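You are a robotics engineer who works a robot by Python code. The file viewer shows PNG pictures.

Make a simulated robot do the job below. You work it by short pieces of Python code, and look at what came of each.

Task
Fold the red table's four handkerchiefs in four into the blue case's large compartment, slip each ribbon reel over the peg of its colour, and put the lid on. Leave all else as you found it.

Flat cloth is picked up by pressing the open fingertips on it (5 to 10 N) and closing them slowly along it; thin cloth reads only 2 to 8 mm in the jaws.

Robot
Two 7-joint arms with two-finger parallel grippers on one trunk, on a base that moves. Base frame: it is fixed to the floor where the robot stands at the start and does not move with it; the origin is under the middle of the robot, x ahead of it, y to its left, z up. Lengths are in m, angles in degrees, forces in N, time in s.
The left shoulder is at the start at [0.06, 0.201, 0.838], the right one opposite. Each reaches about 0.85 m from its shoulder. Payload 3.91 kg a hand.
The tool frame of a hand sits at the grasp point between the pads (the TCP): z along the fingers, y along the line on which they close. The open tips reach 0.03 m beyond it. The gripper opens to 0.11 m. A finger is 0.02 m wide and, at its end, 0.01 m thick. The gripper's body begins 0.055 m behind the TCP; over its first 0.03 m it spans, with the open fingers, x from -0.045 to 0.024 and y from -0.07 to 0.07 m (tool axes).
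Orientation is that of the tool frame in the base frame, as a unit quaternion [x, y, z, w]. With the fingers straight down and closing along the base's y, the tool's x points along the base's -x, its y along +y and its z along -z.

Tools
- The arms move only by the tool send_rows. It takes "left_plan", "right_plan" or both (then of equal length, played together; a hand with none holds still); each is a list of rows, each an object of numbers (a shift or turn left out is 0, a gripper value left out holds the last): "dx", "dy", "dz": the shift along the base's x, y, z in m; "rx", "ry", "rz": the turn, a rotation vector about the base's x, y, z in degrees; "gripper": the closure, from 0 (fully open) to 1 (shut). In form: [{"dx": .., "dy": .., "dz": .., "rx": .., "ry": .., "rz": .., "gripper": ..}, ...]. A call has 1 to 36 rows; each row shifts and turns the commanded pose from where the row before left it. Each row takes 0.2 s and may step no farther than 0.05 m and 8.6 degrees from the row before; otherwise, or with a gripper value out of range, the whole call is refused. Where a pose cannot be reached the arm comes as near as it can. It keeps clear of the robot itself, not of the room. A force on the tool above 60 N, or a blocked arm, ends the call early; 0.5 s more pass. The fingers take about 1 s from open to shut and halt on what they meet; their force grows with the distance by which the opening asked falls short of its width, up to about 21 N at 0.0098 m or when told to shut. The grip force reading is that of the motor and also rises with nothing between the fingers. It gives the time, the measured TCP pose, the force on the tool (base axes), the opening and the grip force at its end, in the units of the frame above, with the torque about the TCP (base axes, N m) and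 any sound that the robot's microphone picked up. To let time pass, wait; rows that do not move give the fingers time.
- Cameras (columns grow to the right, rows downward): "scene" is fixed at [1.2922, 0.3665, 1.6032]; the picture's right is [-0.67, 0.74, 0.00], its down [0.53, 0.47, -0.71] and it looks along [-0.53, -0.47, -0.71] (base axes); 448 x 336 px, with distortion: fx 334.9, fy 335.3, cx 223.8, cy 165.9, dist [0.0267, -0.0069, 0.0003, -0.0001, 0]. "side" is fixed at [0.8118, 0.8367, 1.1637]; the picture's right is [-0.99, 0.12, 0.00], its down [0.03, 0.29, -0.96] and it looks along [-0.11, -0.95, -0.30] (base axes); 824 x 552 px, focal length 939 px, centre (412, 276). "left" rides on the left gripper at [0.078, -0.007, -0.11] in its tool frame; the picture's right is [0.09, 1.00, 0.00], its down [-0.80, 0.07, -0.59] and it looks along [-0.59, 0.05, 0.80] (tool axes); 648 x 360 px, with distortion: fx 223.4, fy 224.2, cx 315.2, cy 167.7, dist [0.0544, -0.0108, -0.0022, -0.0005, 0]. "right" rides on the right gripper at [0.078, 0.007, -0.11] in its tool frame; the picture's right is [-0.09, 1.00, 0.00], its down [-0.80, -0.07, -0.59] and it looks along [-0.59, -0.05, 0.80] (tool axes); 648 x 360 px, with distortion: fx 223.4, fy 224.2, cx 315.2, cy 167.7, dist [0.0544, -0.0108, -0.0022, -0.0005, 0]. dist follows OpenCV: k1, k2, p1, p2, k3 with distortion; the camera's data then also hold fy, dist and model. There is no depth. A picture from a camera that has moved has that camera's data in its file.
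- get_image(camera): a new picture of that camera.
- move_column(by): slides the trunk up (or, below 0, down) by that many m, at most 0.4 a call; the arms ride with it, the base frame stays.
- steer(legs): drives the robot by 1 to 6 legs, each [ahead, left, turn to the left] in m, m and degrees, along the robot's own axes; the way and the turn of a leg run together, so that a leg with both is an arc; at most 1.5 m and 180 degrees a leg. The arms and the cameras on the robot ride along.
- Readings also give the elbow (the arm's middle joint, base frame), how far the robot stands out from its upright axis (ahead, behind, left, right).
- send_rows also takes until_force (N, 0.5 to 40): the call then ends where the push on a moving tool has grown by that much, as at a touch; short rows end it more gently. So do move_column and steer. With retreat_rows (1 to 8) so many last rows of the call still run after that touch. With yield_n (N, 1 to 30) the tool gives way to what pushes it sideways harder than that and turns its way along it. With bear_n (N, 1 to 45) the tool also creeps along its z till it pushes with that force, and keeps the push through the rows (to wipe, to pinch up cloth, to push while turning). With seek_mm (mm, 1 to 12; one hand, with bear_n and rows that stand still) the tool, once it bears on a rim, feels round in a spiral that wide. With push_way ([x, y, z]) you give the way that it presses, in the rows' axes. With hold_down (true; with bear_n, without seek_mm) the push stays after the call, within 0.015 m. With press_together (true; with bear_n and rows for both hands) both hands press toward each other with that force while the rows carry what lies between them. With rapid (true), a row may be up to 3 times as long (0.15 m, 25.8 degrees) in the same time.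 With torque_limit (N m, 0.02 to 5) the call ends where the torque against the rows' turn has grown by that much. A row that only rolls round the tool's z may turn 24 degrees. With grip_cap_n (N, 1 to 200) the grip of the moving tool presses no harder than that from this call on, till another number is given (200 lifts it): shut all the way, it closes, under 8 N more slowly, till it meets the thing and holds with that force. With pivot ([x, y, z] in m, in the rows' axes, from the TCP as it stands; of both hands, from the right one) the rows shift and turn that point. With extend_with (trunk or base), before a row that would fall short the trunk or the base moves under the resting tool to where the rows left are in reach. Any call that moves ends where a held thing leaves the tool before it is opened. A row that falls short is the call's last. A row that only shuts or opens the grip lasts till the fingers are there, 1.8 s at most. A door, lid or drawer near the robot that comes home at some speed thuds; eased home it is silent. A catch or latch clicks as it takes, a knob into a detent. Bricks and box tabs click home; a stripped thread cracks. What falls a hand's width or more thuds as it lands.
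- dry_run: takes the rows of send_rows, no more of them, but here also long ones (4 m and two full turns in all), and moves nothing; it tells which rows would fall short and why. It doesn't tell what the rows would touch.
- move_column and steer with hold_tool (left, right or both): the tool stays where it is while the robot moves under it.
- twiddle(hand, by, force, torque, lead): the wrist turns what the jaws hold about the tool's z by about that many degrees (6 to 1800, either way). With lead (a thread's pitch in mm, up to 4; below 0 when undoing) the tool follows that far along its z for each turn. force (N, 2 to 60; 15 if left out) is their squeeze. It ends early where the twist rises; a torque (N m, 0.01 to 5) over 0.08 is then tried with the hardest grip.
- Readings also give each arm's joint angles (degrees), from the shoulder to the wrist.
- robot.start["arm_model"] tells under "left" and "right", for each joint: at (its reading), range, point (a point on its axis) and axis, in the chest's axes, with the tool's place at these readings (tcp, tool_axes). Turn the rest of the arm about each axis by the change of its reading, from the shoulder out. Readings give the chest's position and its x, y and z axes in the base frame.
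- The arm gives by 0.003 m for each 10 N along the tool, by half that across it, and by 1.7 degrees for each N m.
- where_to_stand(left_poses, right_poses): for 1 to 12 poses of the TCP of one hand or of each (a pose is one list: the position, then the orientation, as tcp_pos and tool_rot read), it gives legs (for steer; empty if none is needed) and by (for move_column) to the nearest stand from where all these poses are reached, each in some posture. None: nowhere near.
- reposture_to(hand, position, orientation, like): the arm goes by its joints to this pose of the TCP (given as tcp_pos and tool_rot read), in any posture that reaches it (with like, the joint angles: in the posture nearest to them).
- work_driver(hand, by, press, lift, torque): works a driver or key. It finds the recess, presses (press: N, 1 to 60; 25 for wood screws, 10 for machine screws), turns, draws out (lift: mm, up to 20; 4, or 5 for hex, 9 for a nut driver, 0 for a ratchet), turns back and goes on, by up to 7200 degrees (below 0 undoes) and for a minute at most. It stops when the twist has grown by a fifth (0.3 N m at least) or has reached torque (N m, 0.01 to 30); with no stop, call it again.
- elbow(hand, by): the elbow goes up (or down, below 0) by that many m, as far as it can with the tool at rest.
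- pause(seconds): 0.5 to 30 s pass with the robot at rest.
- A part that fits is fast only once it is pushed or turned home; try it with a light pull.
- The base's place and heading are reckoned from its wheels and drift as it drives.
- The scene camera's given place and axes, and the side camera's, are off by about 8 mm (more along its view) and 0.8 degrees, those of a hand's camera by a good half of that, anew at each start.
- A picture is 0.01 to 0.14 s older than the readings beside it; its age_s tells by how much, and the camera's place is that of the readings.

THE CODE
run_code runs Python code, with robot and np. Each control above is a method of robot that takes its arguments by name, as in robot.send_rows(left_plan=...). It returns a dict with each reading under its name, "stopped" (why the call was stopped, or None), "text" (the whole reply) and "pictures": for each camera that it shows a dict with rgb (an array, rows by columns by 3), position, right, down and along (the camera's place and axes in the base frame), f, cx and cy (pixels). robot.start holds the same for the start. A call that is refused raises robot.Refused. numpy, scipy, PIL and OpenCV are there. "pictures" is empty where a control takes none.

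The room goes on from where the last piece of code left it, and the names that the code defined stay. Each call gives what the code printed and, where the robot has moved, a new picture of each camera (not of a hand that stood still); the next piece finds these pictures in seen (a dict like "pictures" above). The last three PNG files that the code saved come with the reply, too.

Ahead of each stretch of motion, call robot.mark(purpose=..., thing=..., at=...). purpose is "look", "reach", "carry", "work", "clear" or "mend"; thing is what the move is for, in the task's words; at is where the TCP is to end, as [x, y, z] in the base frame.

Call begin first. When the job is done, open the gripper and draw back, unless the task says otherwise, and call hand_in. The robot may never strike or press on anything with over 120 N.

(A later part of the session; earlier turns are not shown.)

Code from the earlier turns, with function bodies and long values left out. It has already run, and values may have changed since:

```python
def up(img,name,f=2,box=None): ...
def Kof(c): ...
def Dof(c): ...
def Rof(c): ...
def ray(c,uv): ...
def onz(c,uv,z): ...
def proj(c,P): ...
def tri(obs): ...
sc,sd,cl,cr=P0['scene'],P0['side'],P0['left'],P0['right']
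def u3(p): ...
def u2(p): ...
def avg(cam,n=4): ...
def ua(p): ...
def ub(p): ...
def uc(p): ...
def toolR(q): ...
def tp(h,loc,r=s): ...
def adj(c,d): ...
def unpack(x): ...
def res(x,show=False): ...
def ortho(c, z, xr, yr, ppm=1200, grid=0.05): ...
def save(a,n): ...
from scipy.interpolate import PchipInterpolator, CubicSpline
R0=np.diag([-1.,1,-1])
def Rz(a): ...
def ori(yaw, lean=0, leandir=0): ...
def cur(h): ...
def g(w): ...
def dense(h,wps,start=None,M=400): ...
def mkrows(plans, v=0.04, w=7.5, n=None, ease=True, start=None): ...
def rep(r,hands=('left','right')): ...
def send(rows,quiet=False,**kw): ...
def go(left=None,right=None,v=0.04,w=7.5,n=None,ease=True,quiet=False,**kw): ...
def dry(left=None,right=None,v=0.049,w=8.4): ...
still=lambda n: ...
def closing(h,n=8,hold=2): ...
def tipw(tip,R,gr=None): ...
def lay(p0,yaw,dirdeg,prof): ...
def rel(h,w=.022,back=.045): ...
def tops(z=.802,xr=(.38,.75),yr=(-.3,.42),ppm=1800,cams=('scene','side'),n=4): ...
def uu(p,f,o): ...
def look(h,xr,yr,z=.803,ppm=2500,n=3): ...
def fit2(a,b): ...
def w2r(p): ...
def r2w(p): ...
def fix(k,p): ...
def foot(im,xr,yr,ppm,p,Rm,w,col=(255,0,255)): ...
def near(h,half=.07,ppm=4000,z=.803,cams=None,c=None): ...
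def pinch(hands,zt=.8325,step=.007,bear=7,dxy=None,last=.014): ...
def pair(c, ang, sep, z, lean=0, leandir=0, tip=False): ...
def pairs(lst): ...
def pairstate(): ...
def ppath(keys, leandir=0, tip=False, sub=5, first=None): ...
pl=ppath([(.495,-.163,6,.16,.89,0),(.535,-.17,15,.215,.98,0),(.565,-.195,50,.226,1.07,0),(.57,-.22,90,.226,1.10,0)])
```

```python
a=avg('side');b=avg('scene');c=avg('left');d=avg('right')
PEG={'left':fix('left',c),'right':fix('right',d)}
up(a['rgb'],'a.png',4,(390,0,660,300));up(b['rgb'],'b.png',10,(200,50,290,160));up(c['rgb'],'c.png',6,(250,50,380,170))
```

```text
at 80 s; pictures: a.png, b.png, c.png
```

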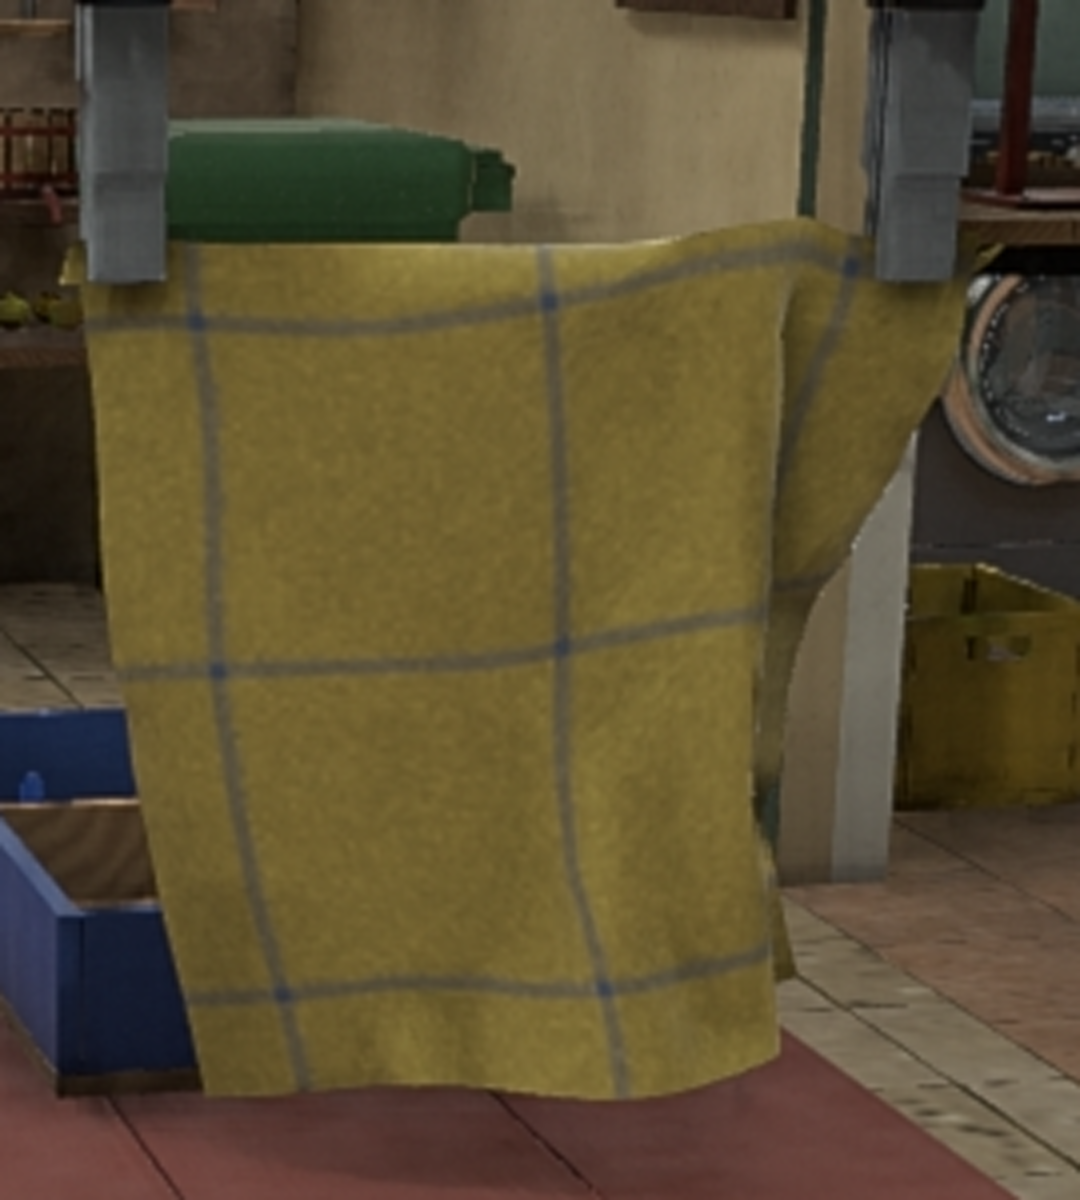

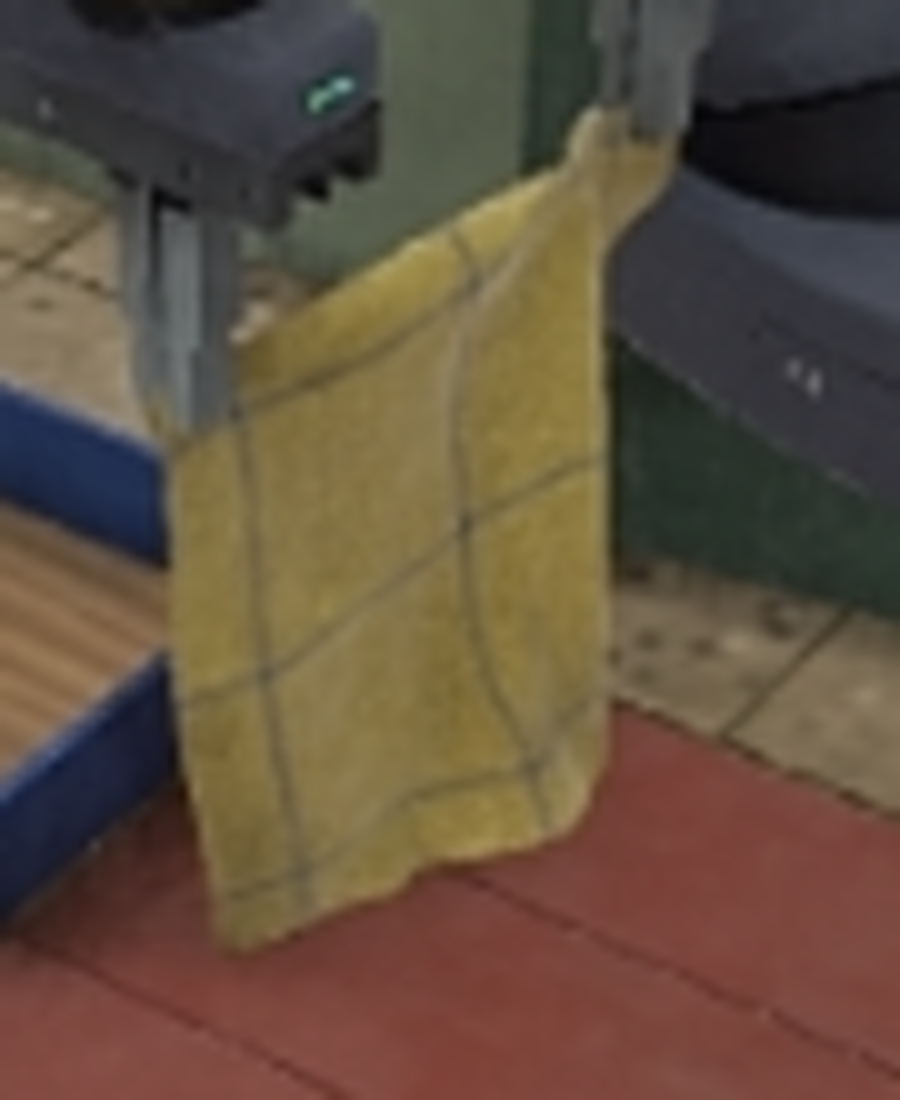

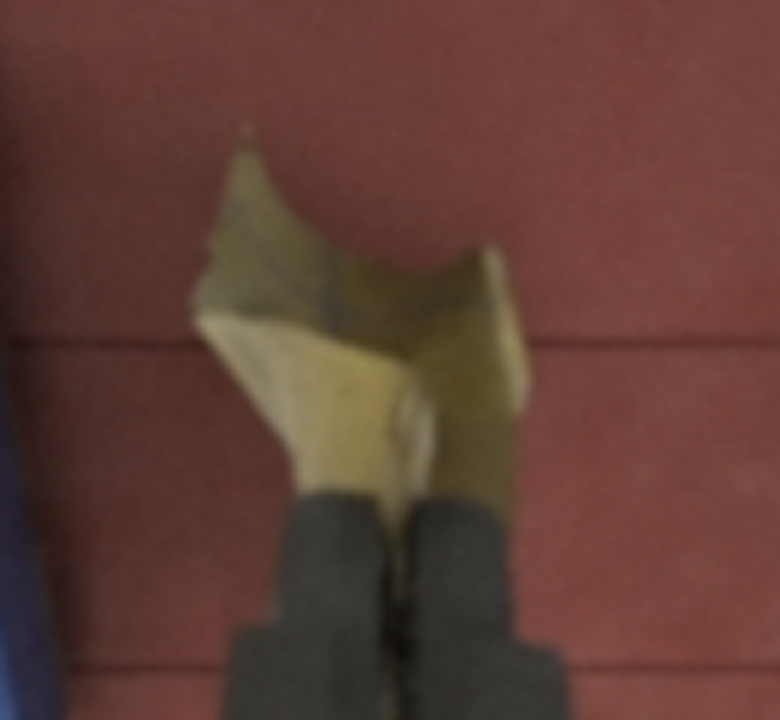

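```python
p,Rm=cur('left');tipL=p+.024*Rm[:,2]
lw=[(tipL+np.array([.001,0,0])-.024*ori(0,a,0)[:,2],ori(0,a,0)) for a in (8,16,22)]
dry(left=lw)
robot.mark(purpose='mend',thing='yellow handkerchief',at=list(map(float,lw[-1][0])))
r=go(left=lw,w=5)
up(avg('side',2)['rgb'],'a.png',3,(390,0,690,300))
```

```text
every row is in reach
t 82.1 stopped: None
  left [ 0.4676 -0.2203  1.0975] z-axis [-0.369  0.    -0.929] x-axis [-0.929  0.002  0.369] F [5.7, 0.2, -0.7] w 0.0024 gf 20.6 q [-32.7, 40.1, 14.3, 86.6, -6.7, 83.6, 52.2]
   ["left joints allow a turn about the tool's z of: [270.0, -170.0]"]
at 82 s; pictures: scene, left, side, a.png
```

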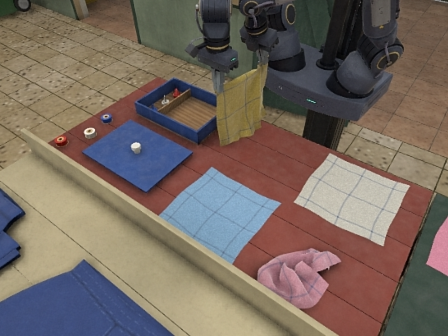

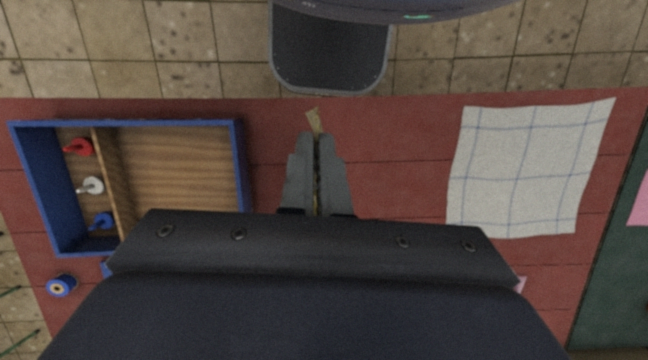

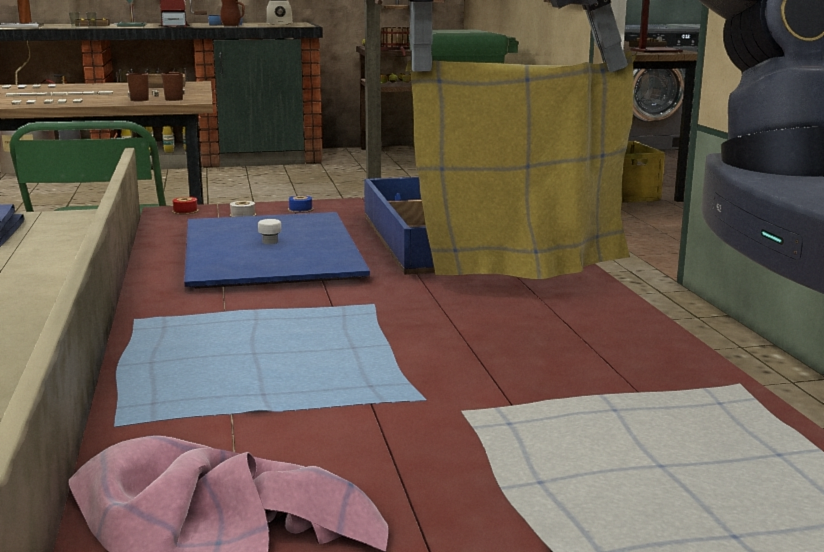

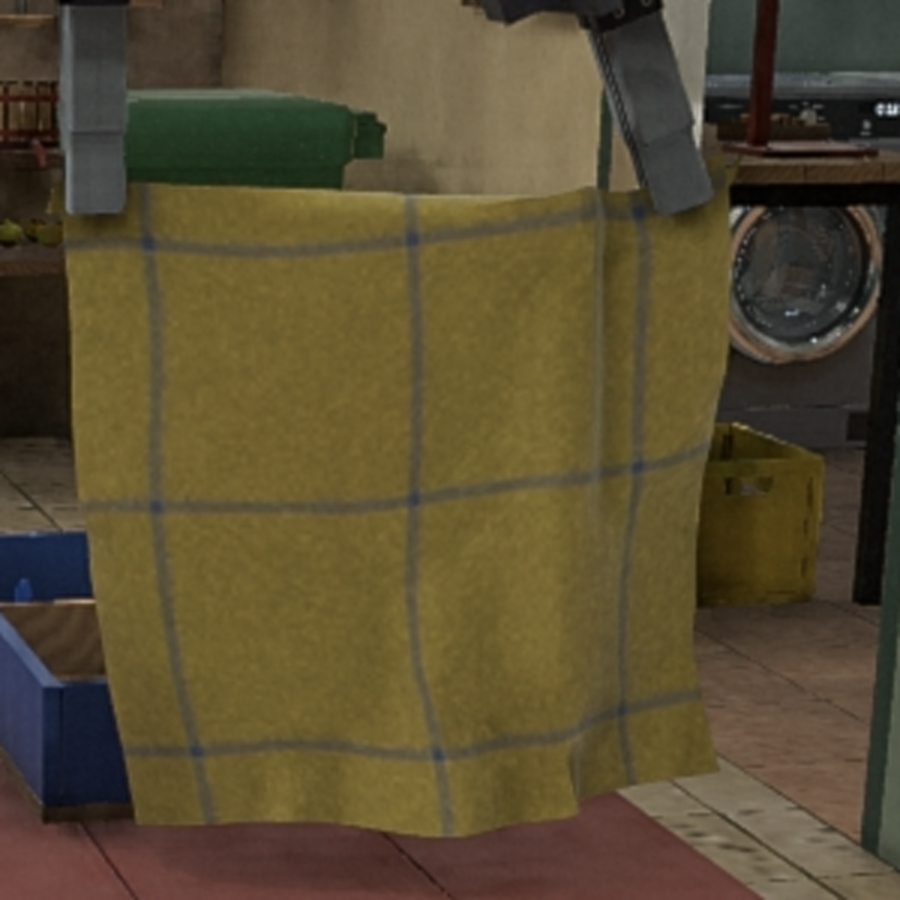

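```python
SD=fix('side',sd)
def ony(c,uv,y):
    d=ray(c,uv);o=c['position'];return o+d*((y-o[1])/d[:,1])[:,None]
print(ony(SD,[uu(p,3,(390,0)) for p in[(135,823),(718,770),(450,835),(95,212),(688,208),(148,243),(640,212),(156,507),(638,467)]],-.22))
def tipof(h):
    p,Rm=cur(h);return p+.03*Rm[:,2]
def leanR(le,d): return ori(0,le,d)@R0.T
TL,TR=tipof('left'),tipof('right');print(TL,TR)
RL0,RR0=ori(0,22,0),ori(180)
def zf(keys,xl=TL[0]+.002,xr_=TR[0]-.001,dzl=-.008):
    return dict(left=[tipw((xl,y,z+dzl*min(1,(z-.815)/.05)),leanR(le,90)@RL0) for y,z,le in keys],right=[tipw((xr_,y,z),leanR(le,90)@RR0) for y,z,le in keys])
p1=zf([(-.12,1.078,0),(-.025,1.07,0),(-.055,1.035,0),(-.13,.975,0),(-.205,.912,0),(-.17,.90,8),(-.125,.87,20),(-.10,.84,27)])
dry(**p1)
```

```text
[[ 0.6625 -0.22    0.8317]
 [ 0.4249 -0.22    0.846 ]
 [ 0.5346 -0.22    0.8223]
 [ 0.68   -0.22    1.0689]
 [ 0.4534 -0.22    1.0687]
 [ 0.6601 -0.22    1.0575]
 [ 0.4721 -0.22    1.0674]
 [ 0.6558 -0.22    0.9581]
 [ 0.4664 -0.22    0.9701]]
[ 0.4565 -0.2203  1.0696] [ 0.682  -0.2209  1.0697]
every row is in reach
at 83 s; pictures: scene, side
```

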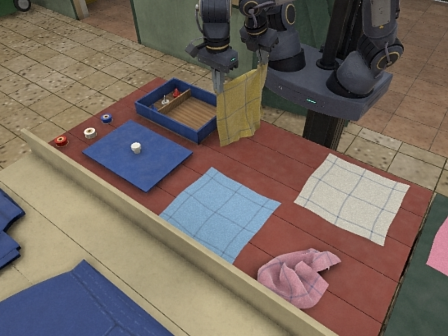

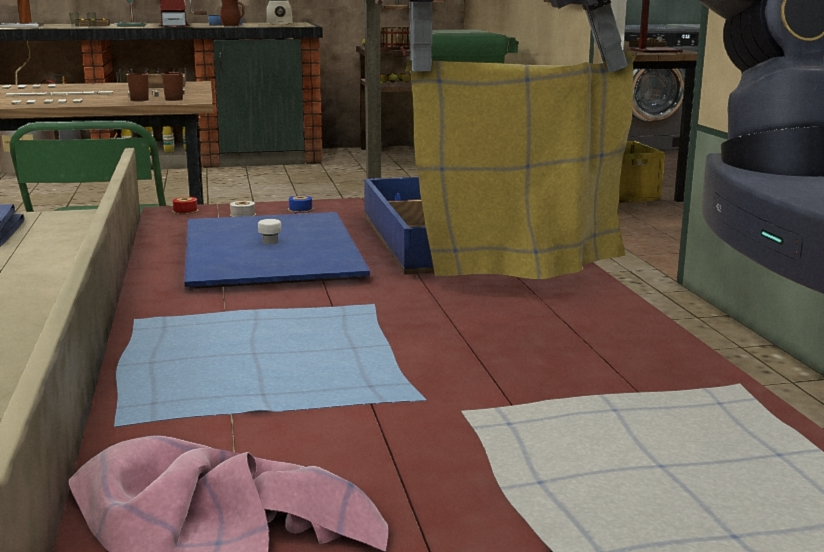

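```python
XL,XR=TL[0]+.012,TR[0]+.009
p1=zf([(-.12,1.078,0),(-.025,1.072,0),(-.055,1.035,0),(-.13,.975,0),(-.205,.912,0)],XL,XR)
robot.mark(purpose='work',thing='yellow handkerchief',at=[float(XR),-0.205,0.942])
r=go(**p1,v=.022)
save(tops(xr=(.40,.75),yr=(-.3,.05),ppm=2000),'a.png')
```

```text
t 87.3 stopped: None
  left [ 0.4799 -0.2049  0.9319] z-axis [-0.379  0.004 -0.925] x-axis [-0.925 -0.001  0.379] F [3.6, 0.3, -0.8] w 0.0024 gf 21.3 q [-26.6, 55.2, 10.3, 94.8, -12.9, 61.1, 47.8]
  right [ 0.6915 -0.2049  0.9412] z-axis [ 0.004 -0.004 -1.   ] x-axis [ 1.    -0.002  0.004] F [-3.0, -0.2, -0.2] w 0.0021 gf 21.0 q [-2.7, 59.0, 26.0, 74.5, -46.7, 65.5, -135.4]
   ["left joints allow a turn about the tool's z of: [260.0, -180.0]", "right joints allow a turn about the tool's z of: [350.0, -40.0]"]
at 87 s; pictures: scene, right, left, side, a.png
```

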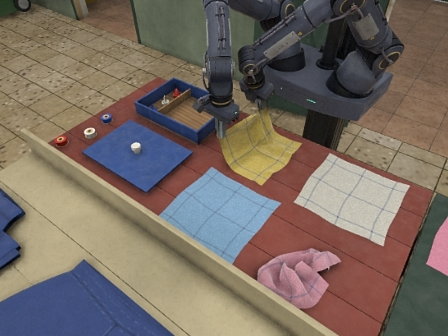

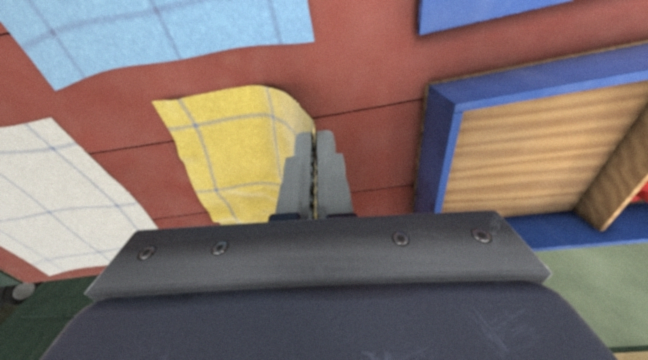

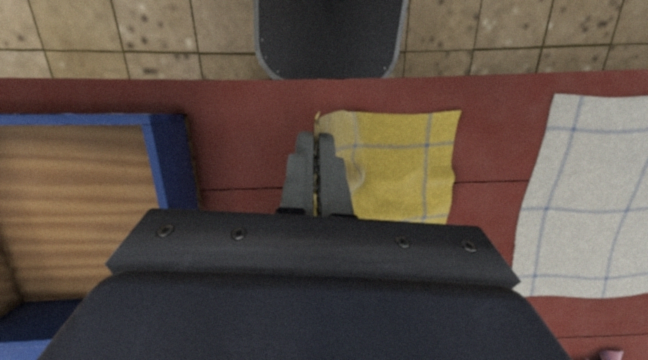

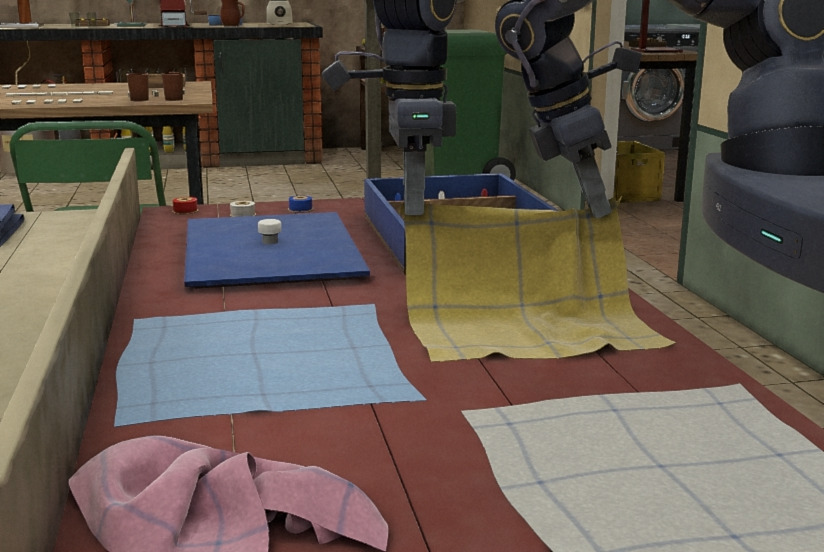

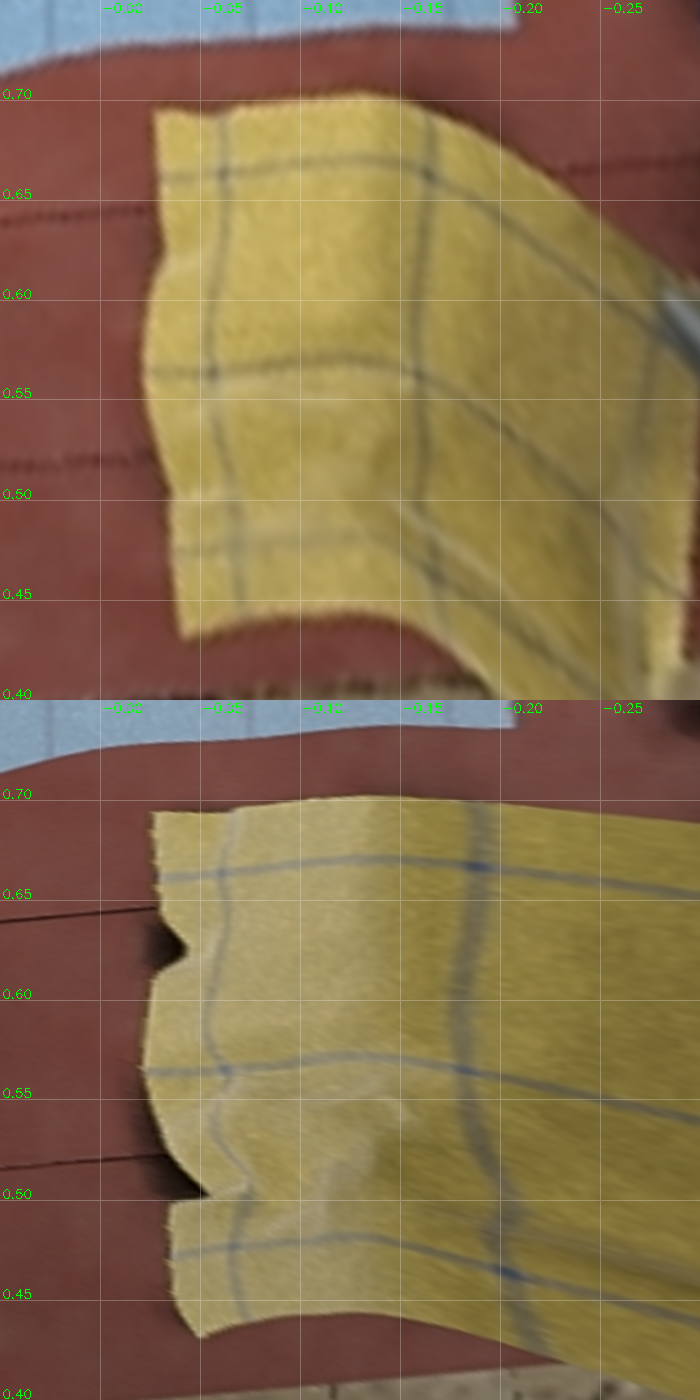

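```python
keys=[(-.17,.905,6),(-.125,.88,16),(-.085,.848,25),(-.058,.822,30)]
pl=dict(left=[tipw((XL-.007*f,y-.012*f,z-.006*(1-f)+.002*f),leanR(le,90)@RL0) for (y,z,le),f in zip(keys,(.3,.6,.9,1))],
        right=[tipw((XR-.007*f,y,z),leanR(le,90)@RR0) for (y,z,le),f in zip(keys,(.3,.6,.9,1))])
dry(**pl)
robot.mark(purpose='work',thing='yellow handkerchief',at=list(map(float,pl['right'][-1][0])))
r=go(**pl,v=.016)
xr,yr=(.40,.73),(-.22,.03)
save(np.concatenate([look(k,xr,yr,ppm=1800) for k in ('left','right','scene','side')],1),'a.png')
```

```text
every row is in reach
t 90.6 stopped: None
  left [ 0.4723 -0.0545  0.8473] z-axis [-0.376 -0.465 -0.802] x-axis [-0.927  0.189  0.325] F [3.4, -0.4, -0.9] w 0.0024 gf 21.1 q [18.7, 54.1, 18.0, 111.7, -11.3, 39.6, 3.1]
  right [ 0.6842 -0.0407  0.8481] z-axis [-0.001 -0.499 -0.867] x-axis [ 1.    -0.002  0.001] F [-3.0, -0.9, -0.3] w 0.0021 gf 21.0 q [-35.0, 103.7, 14.3, 13.1, -52.7, 98.1, -134.8]
   ["left joints allow a turn about the tool's z of: [220.0, -220.0]", "right joints allow a turn about the tool's z of: [310.0, -30.0]"]
at 91 s; pictures: scene, right, left, side, a.png
```

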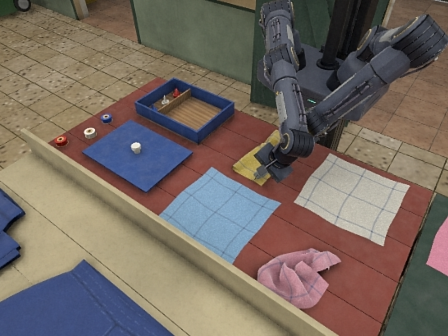

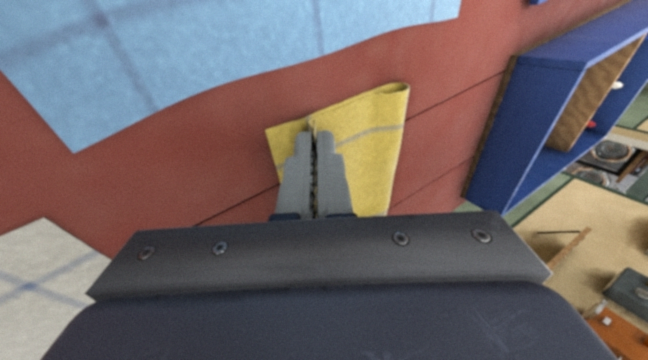

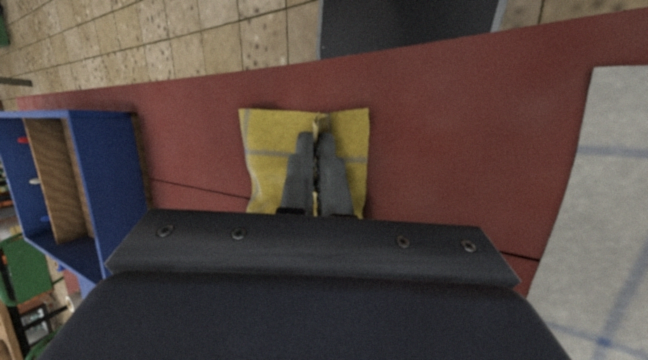

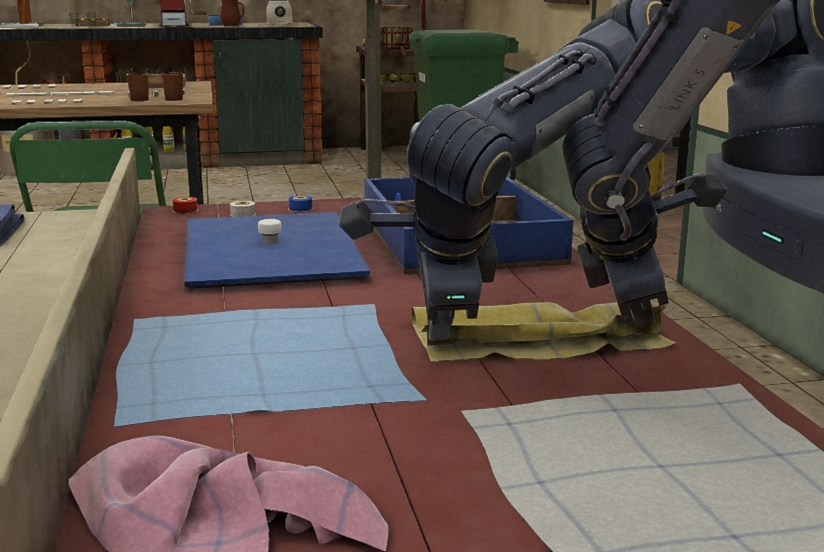

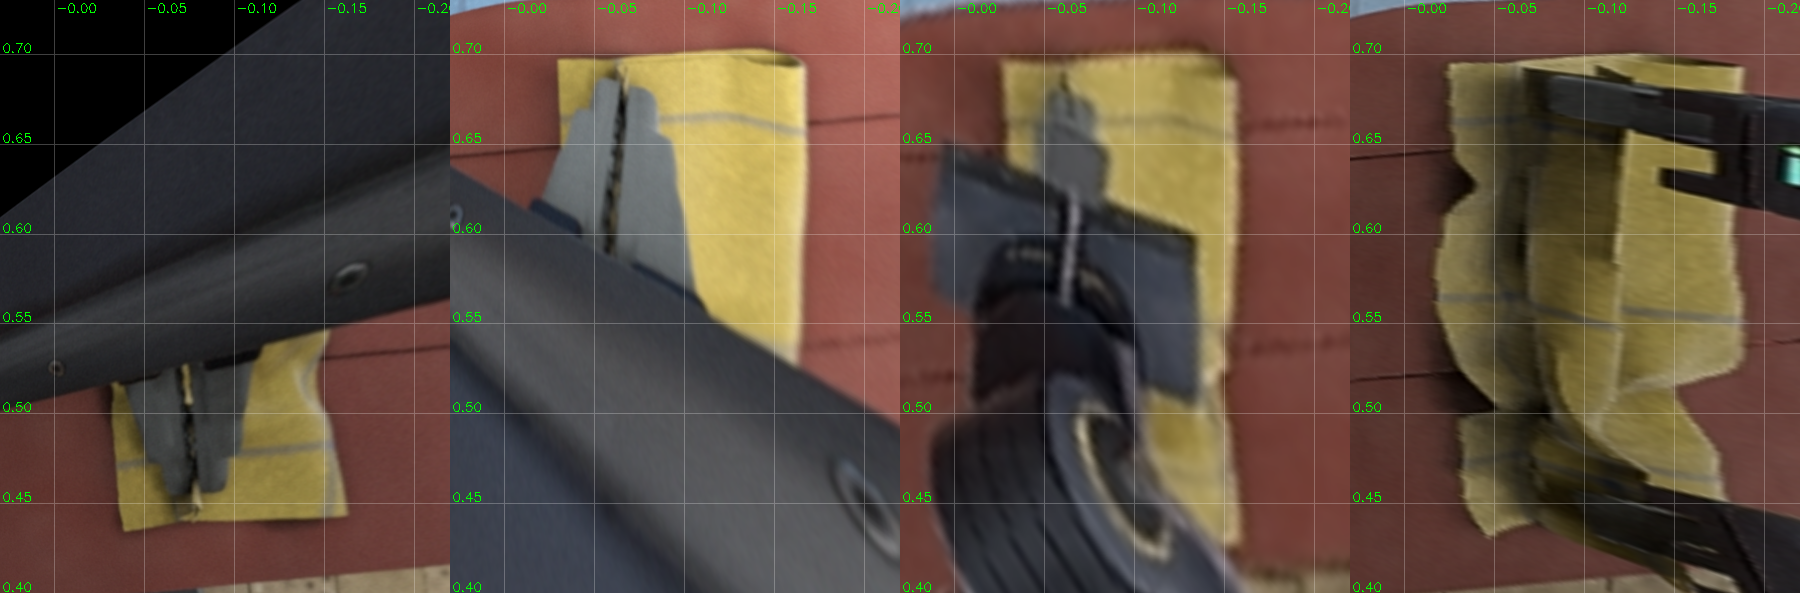

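```python
robot.mark(purpose='clear',thing='yellow handkerchief',at=[0.68,-0.02,0.90])
tl,tr=tipof('left'),tipof('right')
lw=[tipw(tl+[.006,.010,.022],leanR(27,90)@RL0,g(.03)),tipw(tl+[.008,.03,.07],leanR(15,90)@ori(0,10,0))]
rw=[tipw(tr+[0,.014,.022],leanR(25,90)@RR0,g(.03)),tipw(tr+[-.005,.03,.07],leanR(10,90)@RR0)]
dry(left=lw,right=rw)
r=send({'left':[dict(dy=-.004),dict(gripper=g(.03))],'right':[dict(dy=0.),dict(gripper=g(.03))]},quiet=True)
r=go(left=lw,right=rw,v=.015)
xr,yr=(.40,.73),(-.22,.03)
save(np.concatenate([look(k,xr,yr,ppm=1800) for k in ('left','right','scene','side')],1),'a.png')
```

```text
every row is in reach
t 94.2 stopped: None
  left [ 0.4739 -0.0309  0.9224] z-axis [-0.175 -0.255 -0.951] x-axis [-0.985  0.044  0.169] F [0.6, 0.0, -0.4] w 0.0303 gf 0.1 q [4.6, 33.5, 11.9, 122.4, -17.8, 36.6, 21.7]
  right [ 0.6792 -0.0209  0.9215] z-axis [ 0.002 -0.169 -0.986] x-axis [1.    0.    0.002] F [0.1, -0.4, -0.5] w 0.03 gf 0.1 q [-28.6, 81.7, 21.8, 42.1, -46.1, 82.0, -127.4]
   ["left joints allow a turn about the tool's z of: [240.0, -220.0]", "right joints allow a turn about the tool's z of: [320.0, -50.0]"]
at 94 s; pictures: scene, right, left, side, a.png
```

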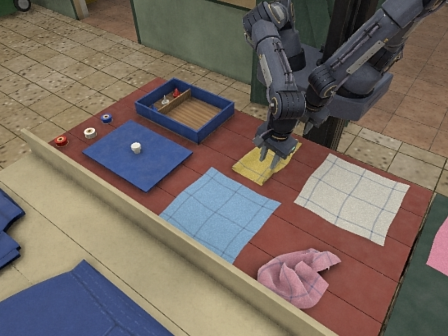

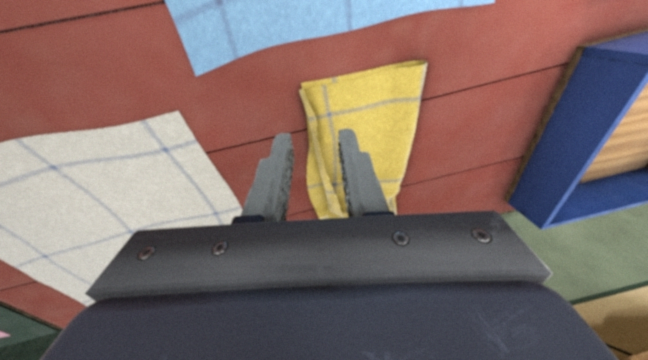

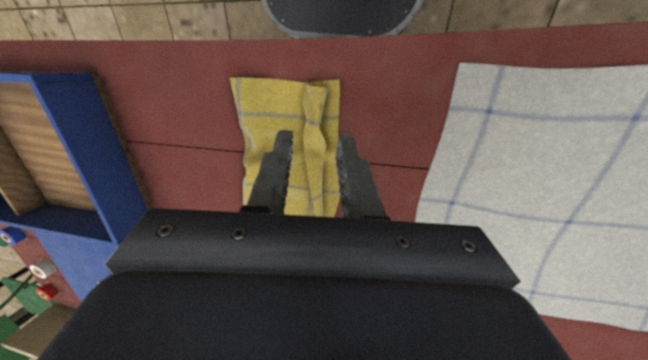

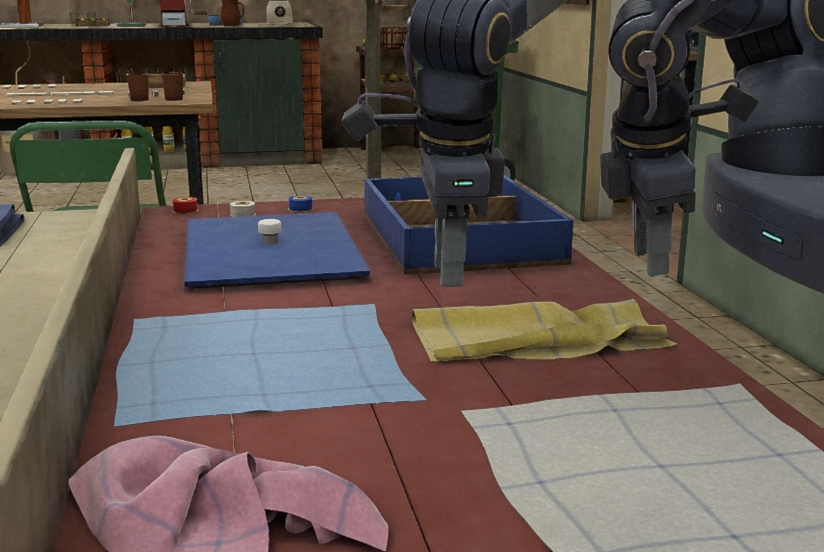

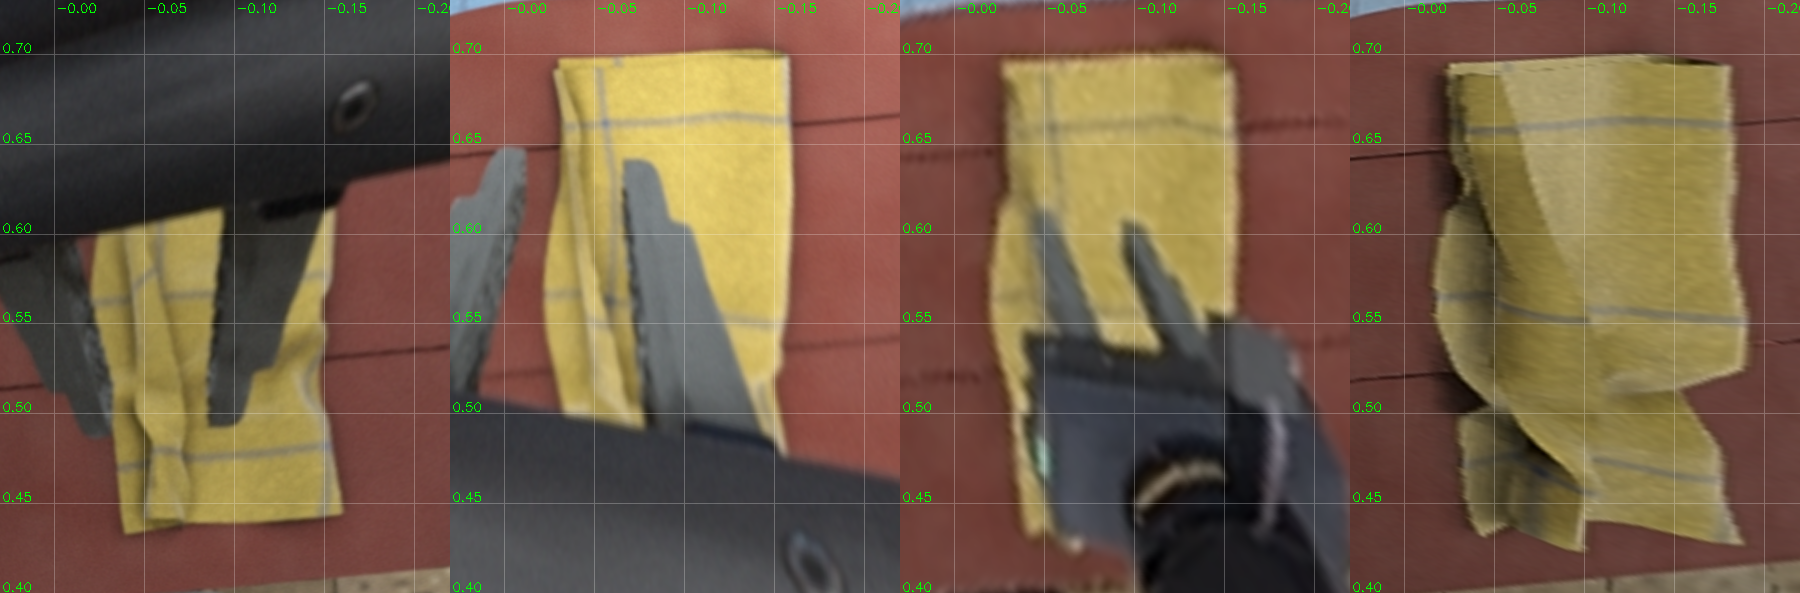

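```python
up(avg('side',3)['rgb'],'a.png',6,(400,285,690,375));up(avg('left',3)['rgb'],'b.png',6,(210,60,380,220));up(avg('right',3)['rgb'],'c.png',6,(270,45,440,225))
```

```text
at 94 s; pictures: a.png, b.png, c.png
```

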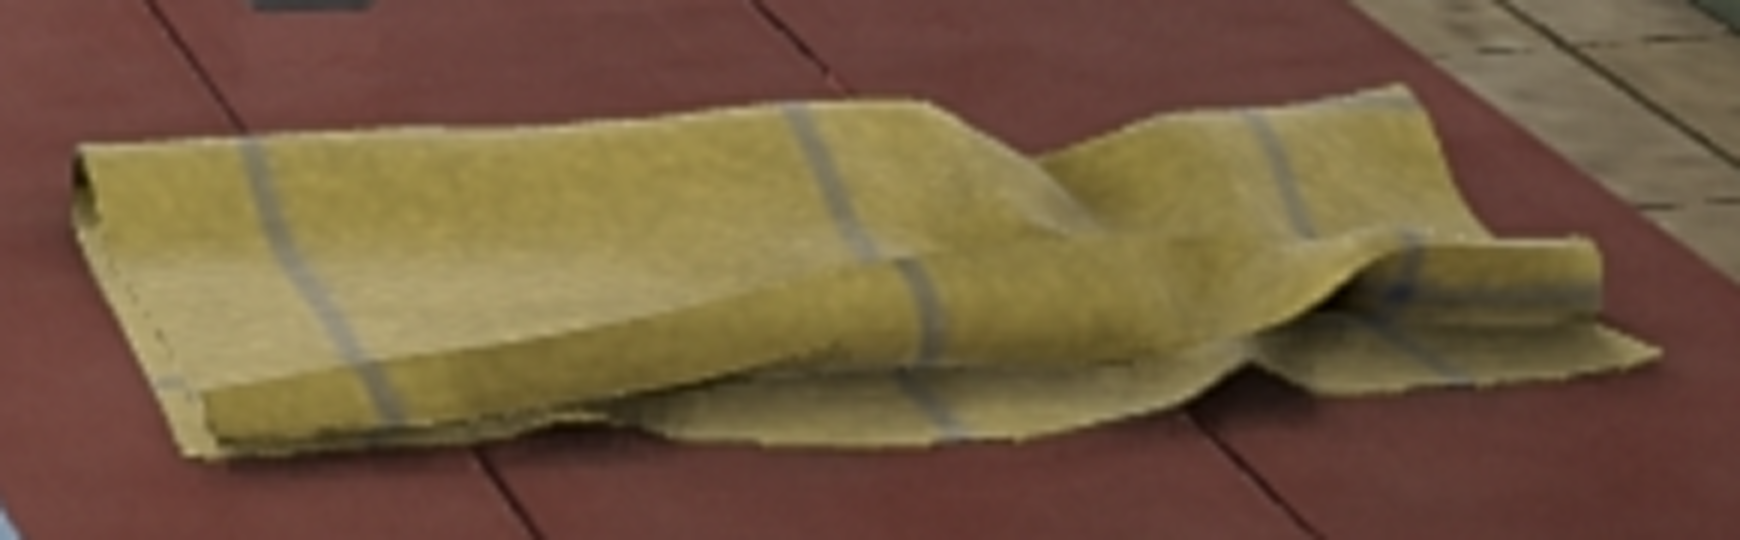

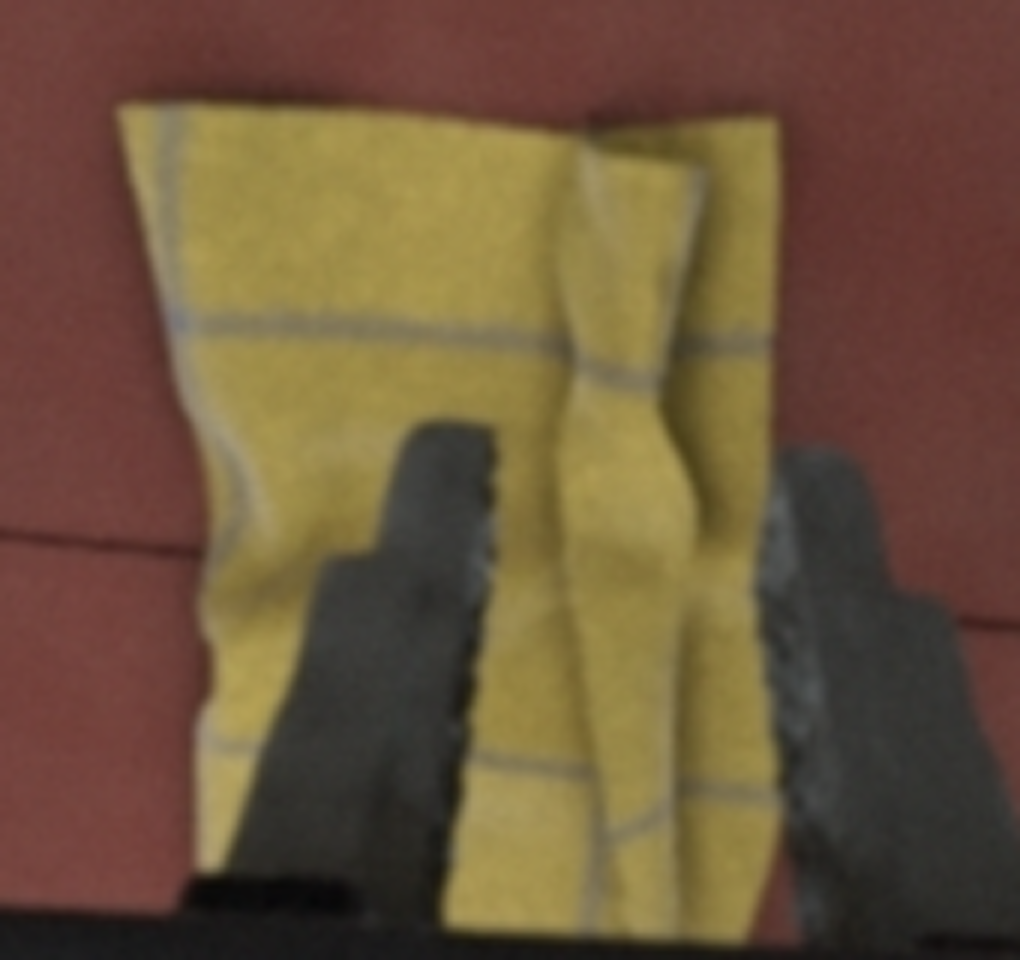

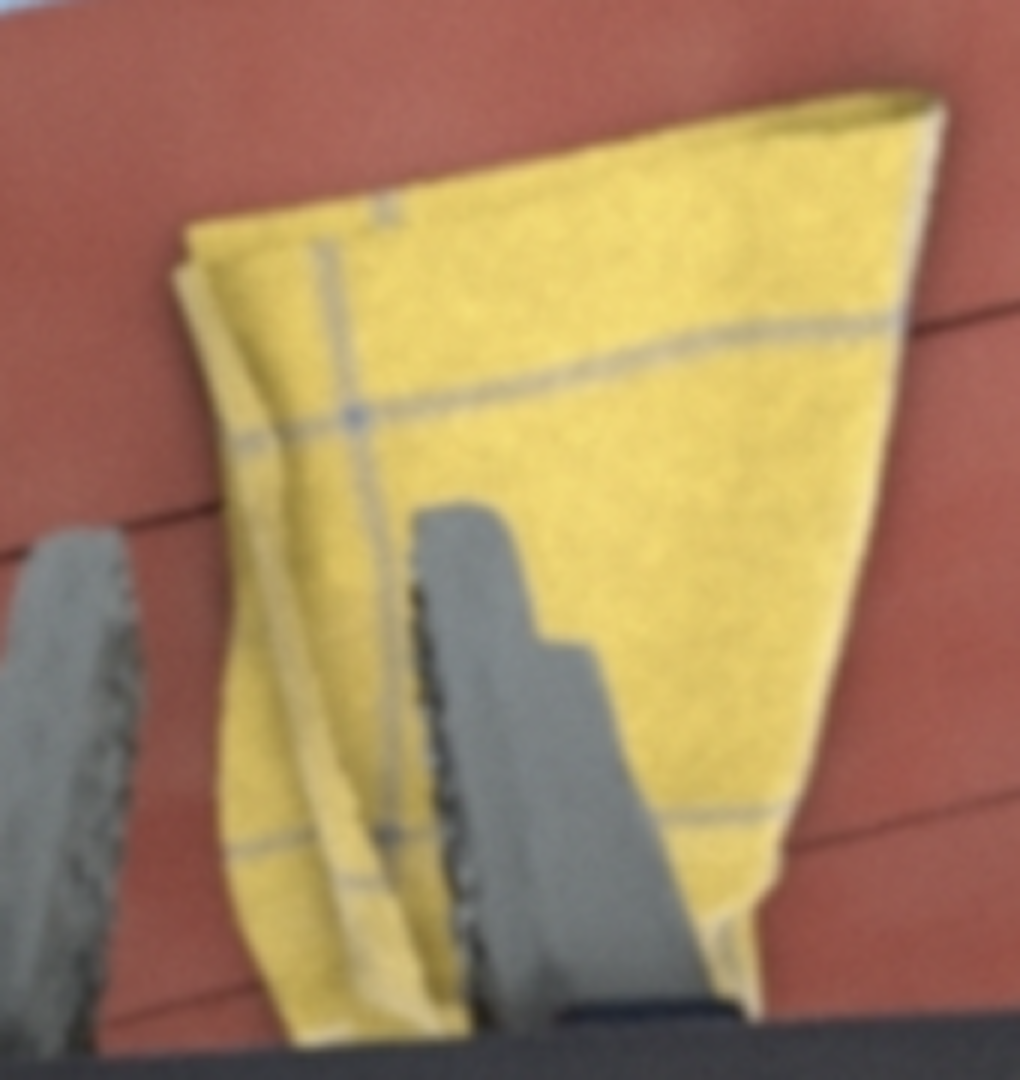

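```python
lw=[((.495,-.08,.885),ori(-70),g(.075)),((.50,-.098,.85),ori(-90),g(.086)),((.50,-.098,.8365),)]
rw=[((.65,-.075,.885),ori(180),g(.01)),((.64,-.085,.85),ori(180),g(.004)),((.64,-.085,.8365),)]
dry(left=lw+[((.5,-.005,.836),)],right=rw+[((.64,0.0,.836),)])
robot.mark(purpose='mend',thing='yellow handkerchief',at=[0.50,-0.098,0.8365])
r=go(left=lw,right=rw,v=.025)
up(avg('side',2)['rgb'],'a.png',6,(400,265,690,375))
```

```text
every row is in reach
t 98.5 stopped: None
  left [ 0.4998 -0.0986  0.8363] z-axis [-0.001 -0.001 -1.   ] x-axis [ 0.006  1.    -0.001] F [0.1, -0.1, 0.3] w 0.0864 gf 0.0 q [-11.7, 55.4, 10.4, 116.4, -63.1, 31.2, -11.3]
  right [ 0.6403 -0.0842  0.837 ] z-axis [-0.002 -0.002 -1.   ] x-axis [ 1.     0.002 -0.002] F [-0.1, -0.3, 0.1] w 0.0042 gf 0.1 q [-14.6, 75.0, 22.2, 72.6, -51.2, 55.7, -119.6]
   ["left joints allow a turn about the tool's z of: [170.0, -300.0]", "right joints allow a turn about the tool's z of: [290.0, -60.0]"]
at 98 s; pictures: scene, right, left, side, a.png
```

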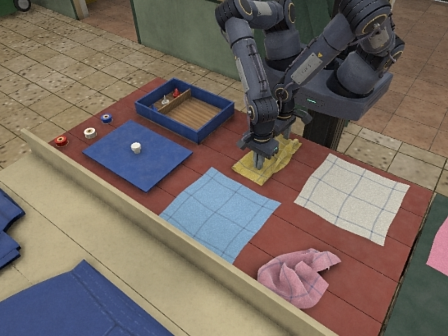

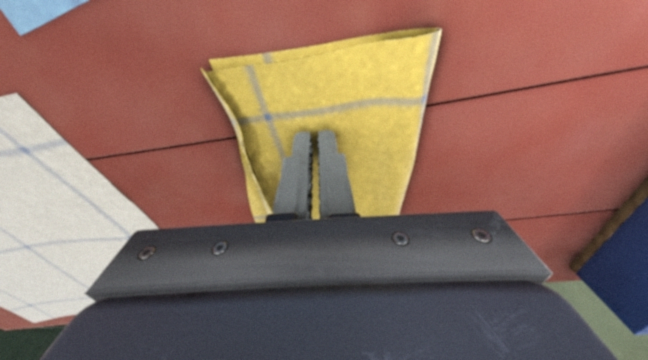

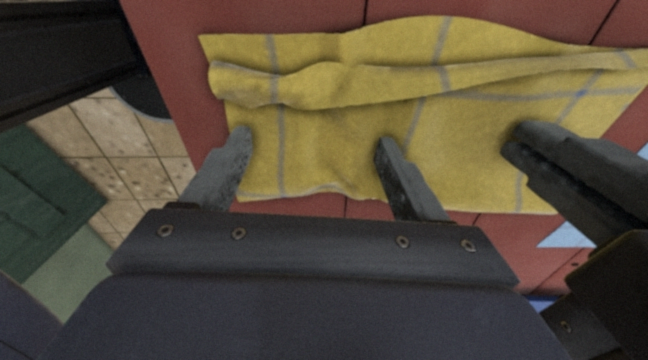

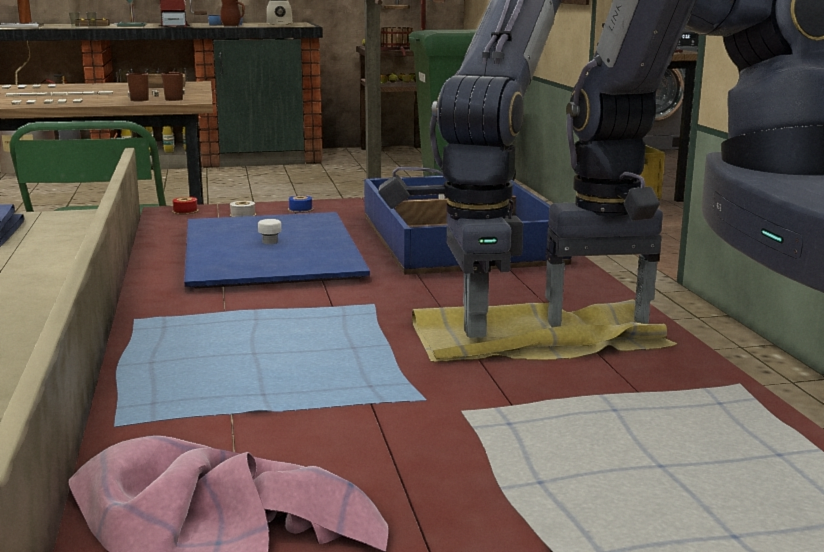

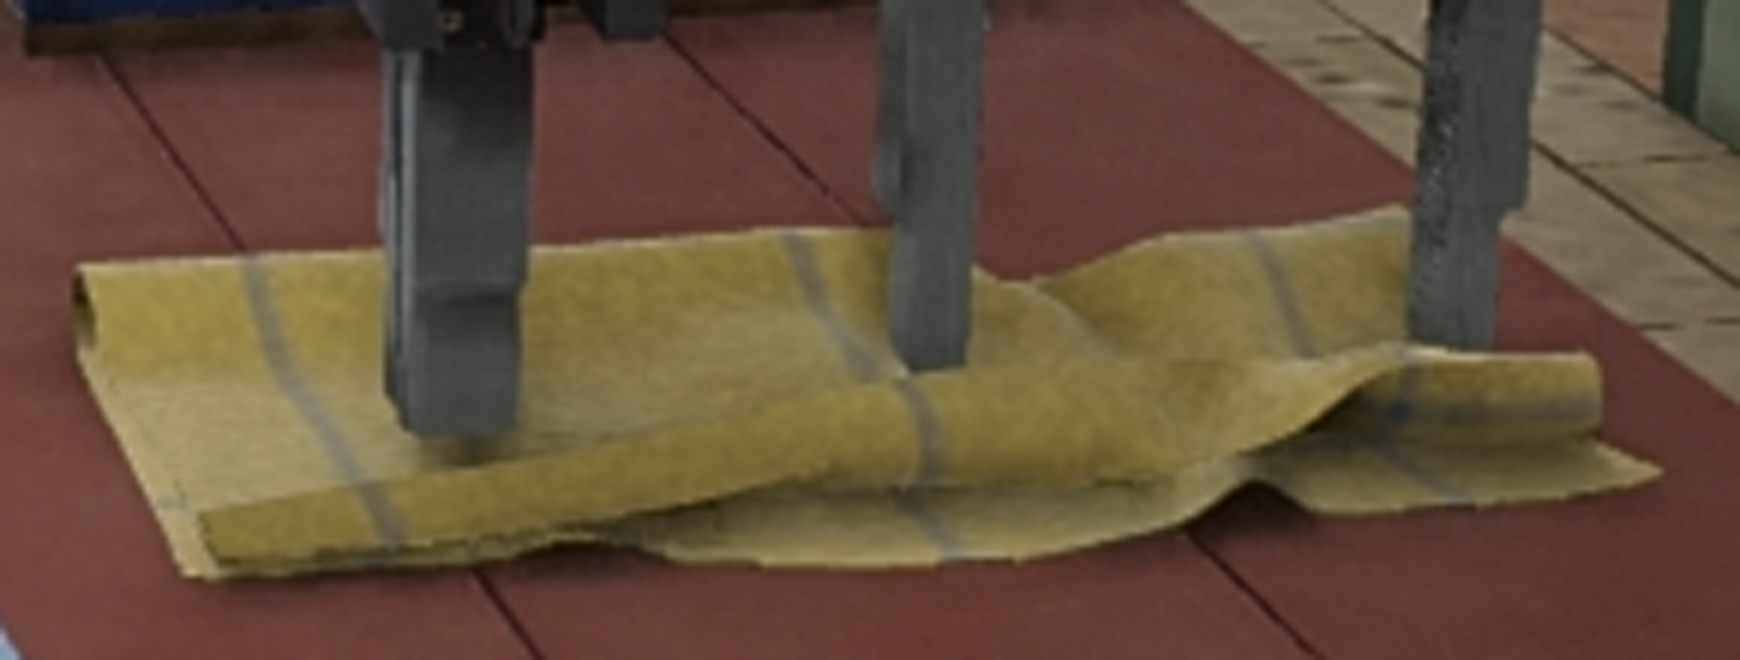

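```python
robot.mark(purpose='mend',thing='yellow handkerchief',at=[0.50,-0.045,0.836])
r=go(left=[((.502,-.045,.836),)],right=[((.64,-.035,.8365),)],v=.008)
up(avg('side',2)['rgb'],'a.png',6,(400,275,690,385))
```

```text
t 100.4 stopped: None
  left [ 0.5018 -0.0443  0.8358] z-axis [-0.001 -0.001 -1.   ] x-axis [ 0.006  1.    -0.001] F [0.1, 0.4, 0.1] w 0.0864 gf 0.1 q [-5.0, 51.2, 7.8, 120.0, -65.4, 28.5, -17.0]
  right [ 0.6407 -0.0354  0.8366] z-axis [-0.002 -0.002 -1.   ] x-axis [ 1.     0.002 -0.002] F [0.0, -0.2, -0.2] w 0.0042 gf 0.0 q [-19.8, 80.0, 23.2, 64.1, -49.6, 59.2, -119.2]
   ["left joints allow a turn about the tool's z of: [160.0, -310.0]", "right joints allow a turn about the tool's z of: [320.0, -60.0]"]
at 100 s; pictures: scene, right, left, side, a.png
```

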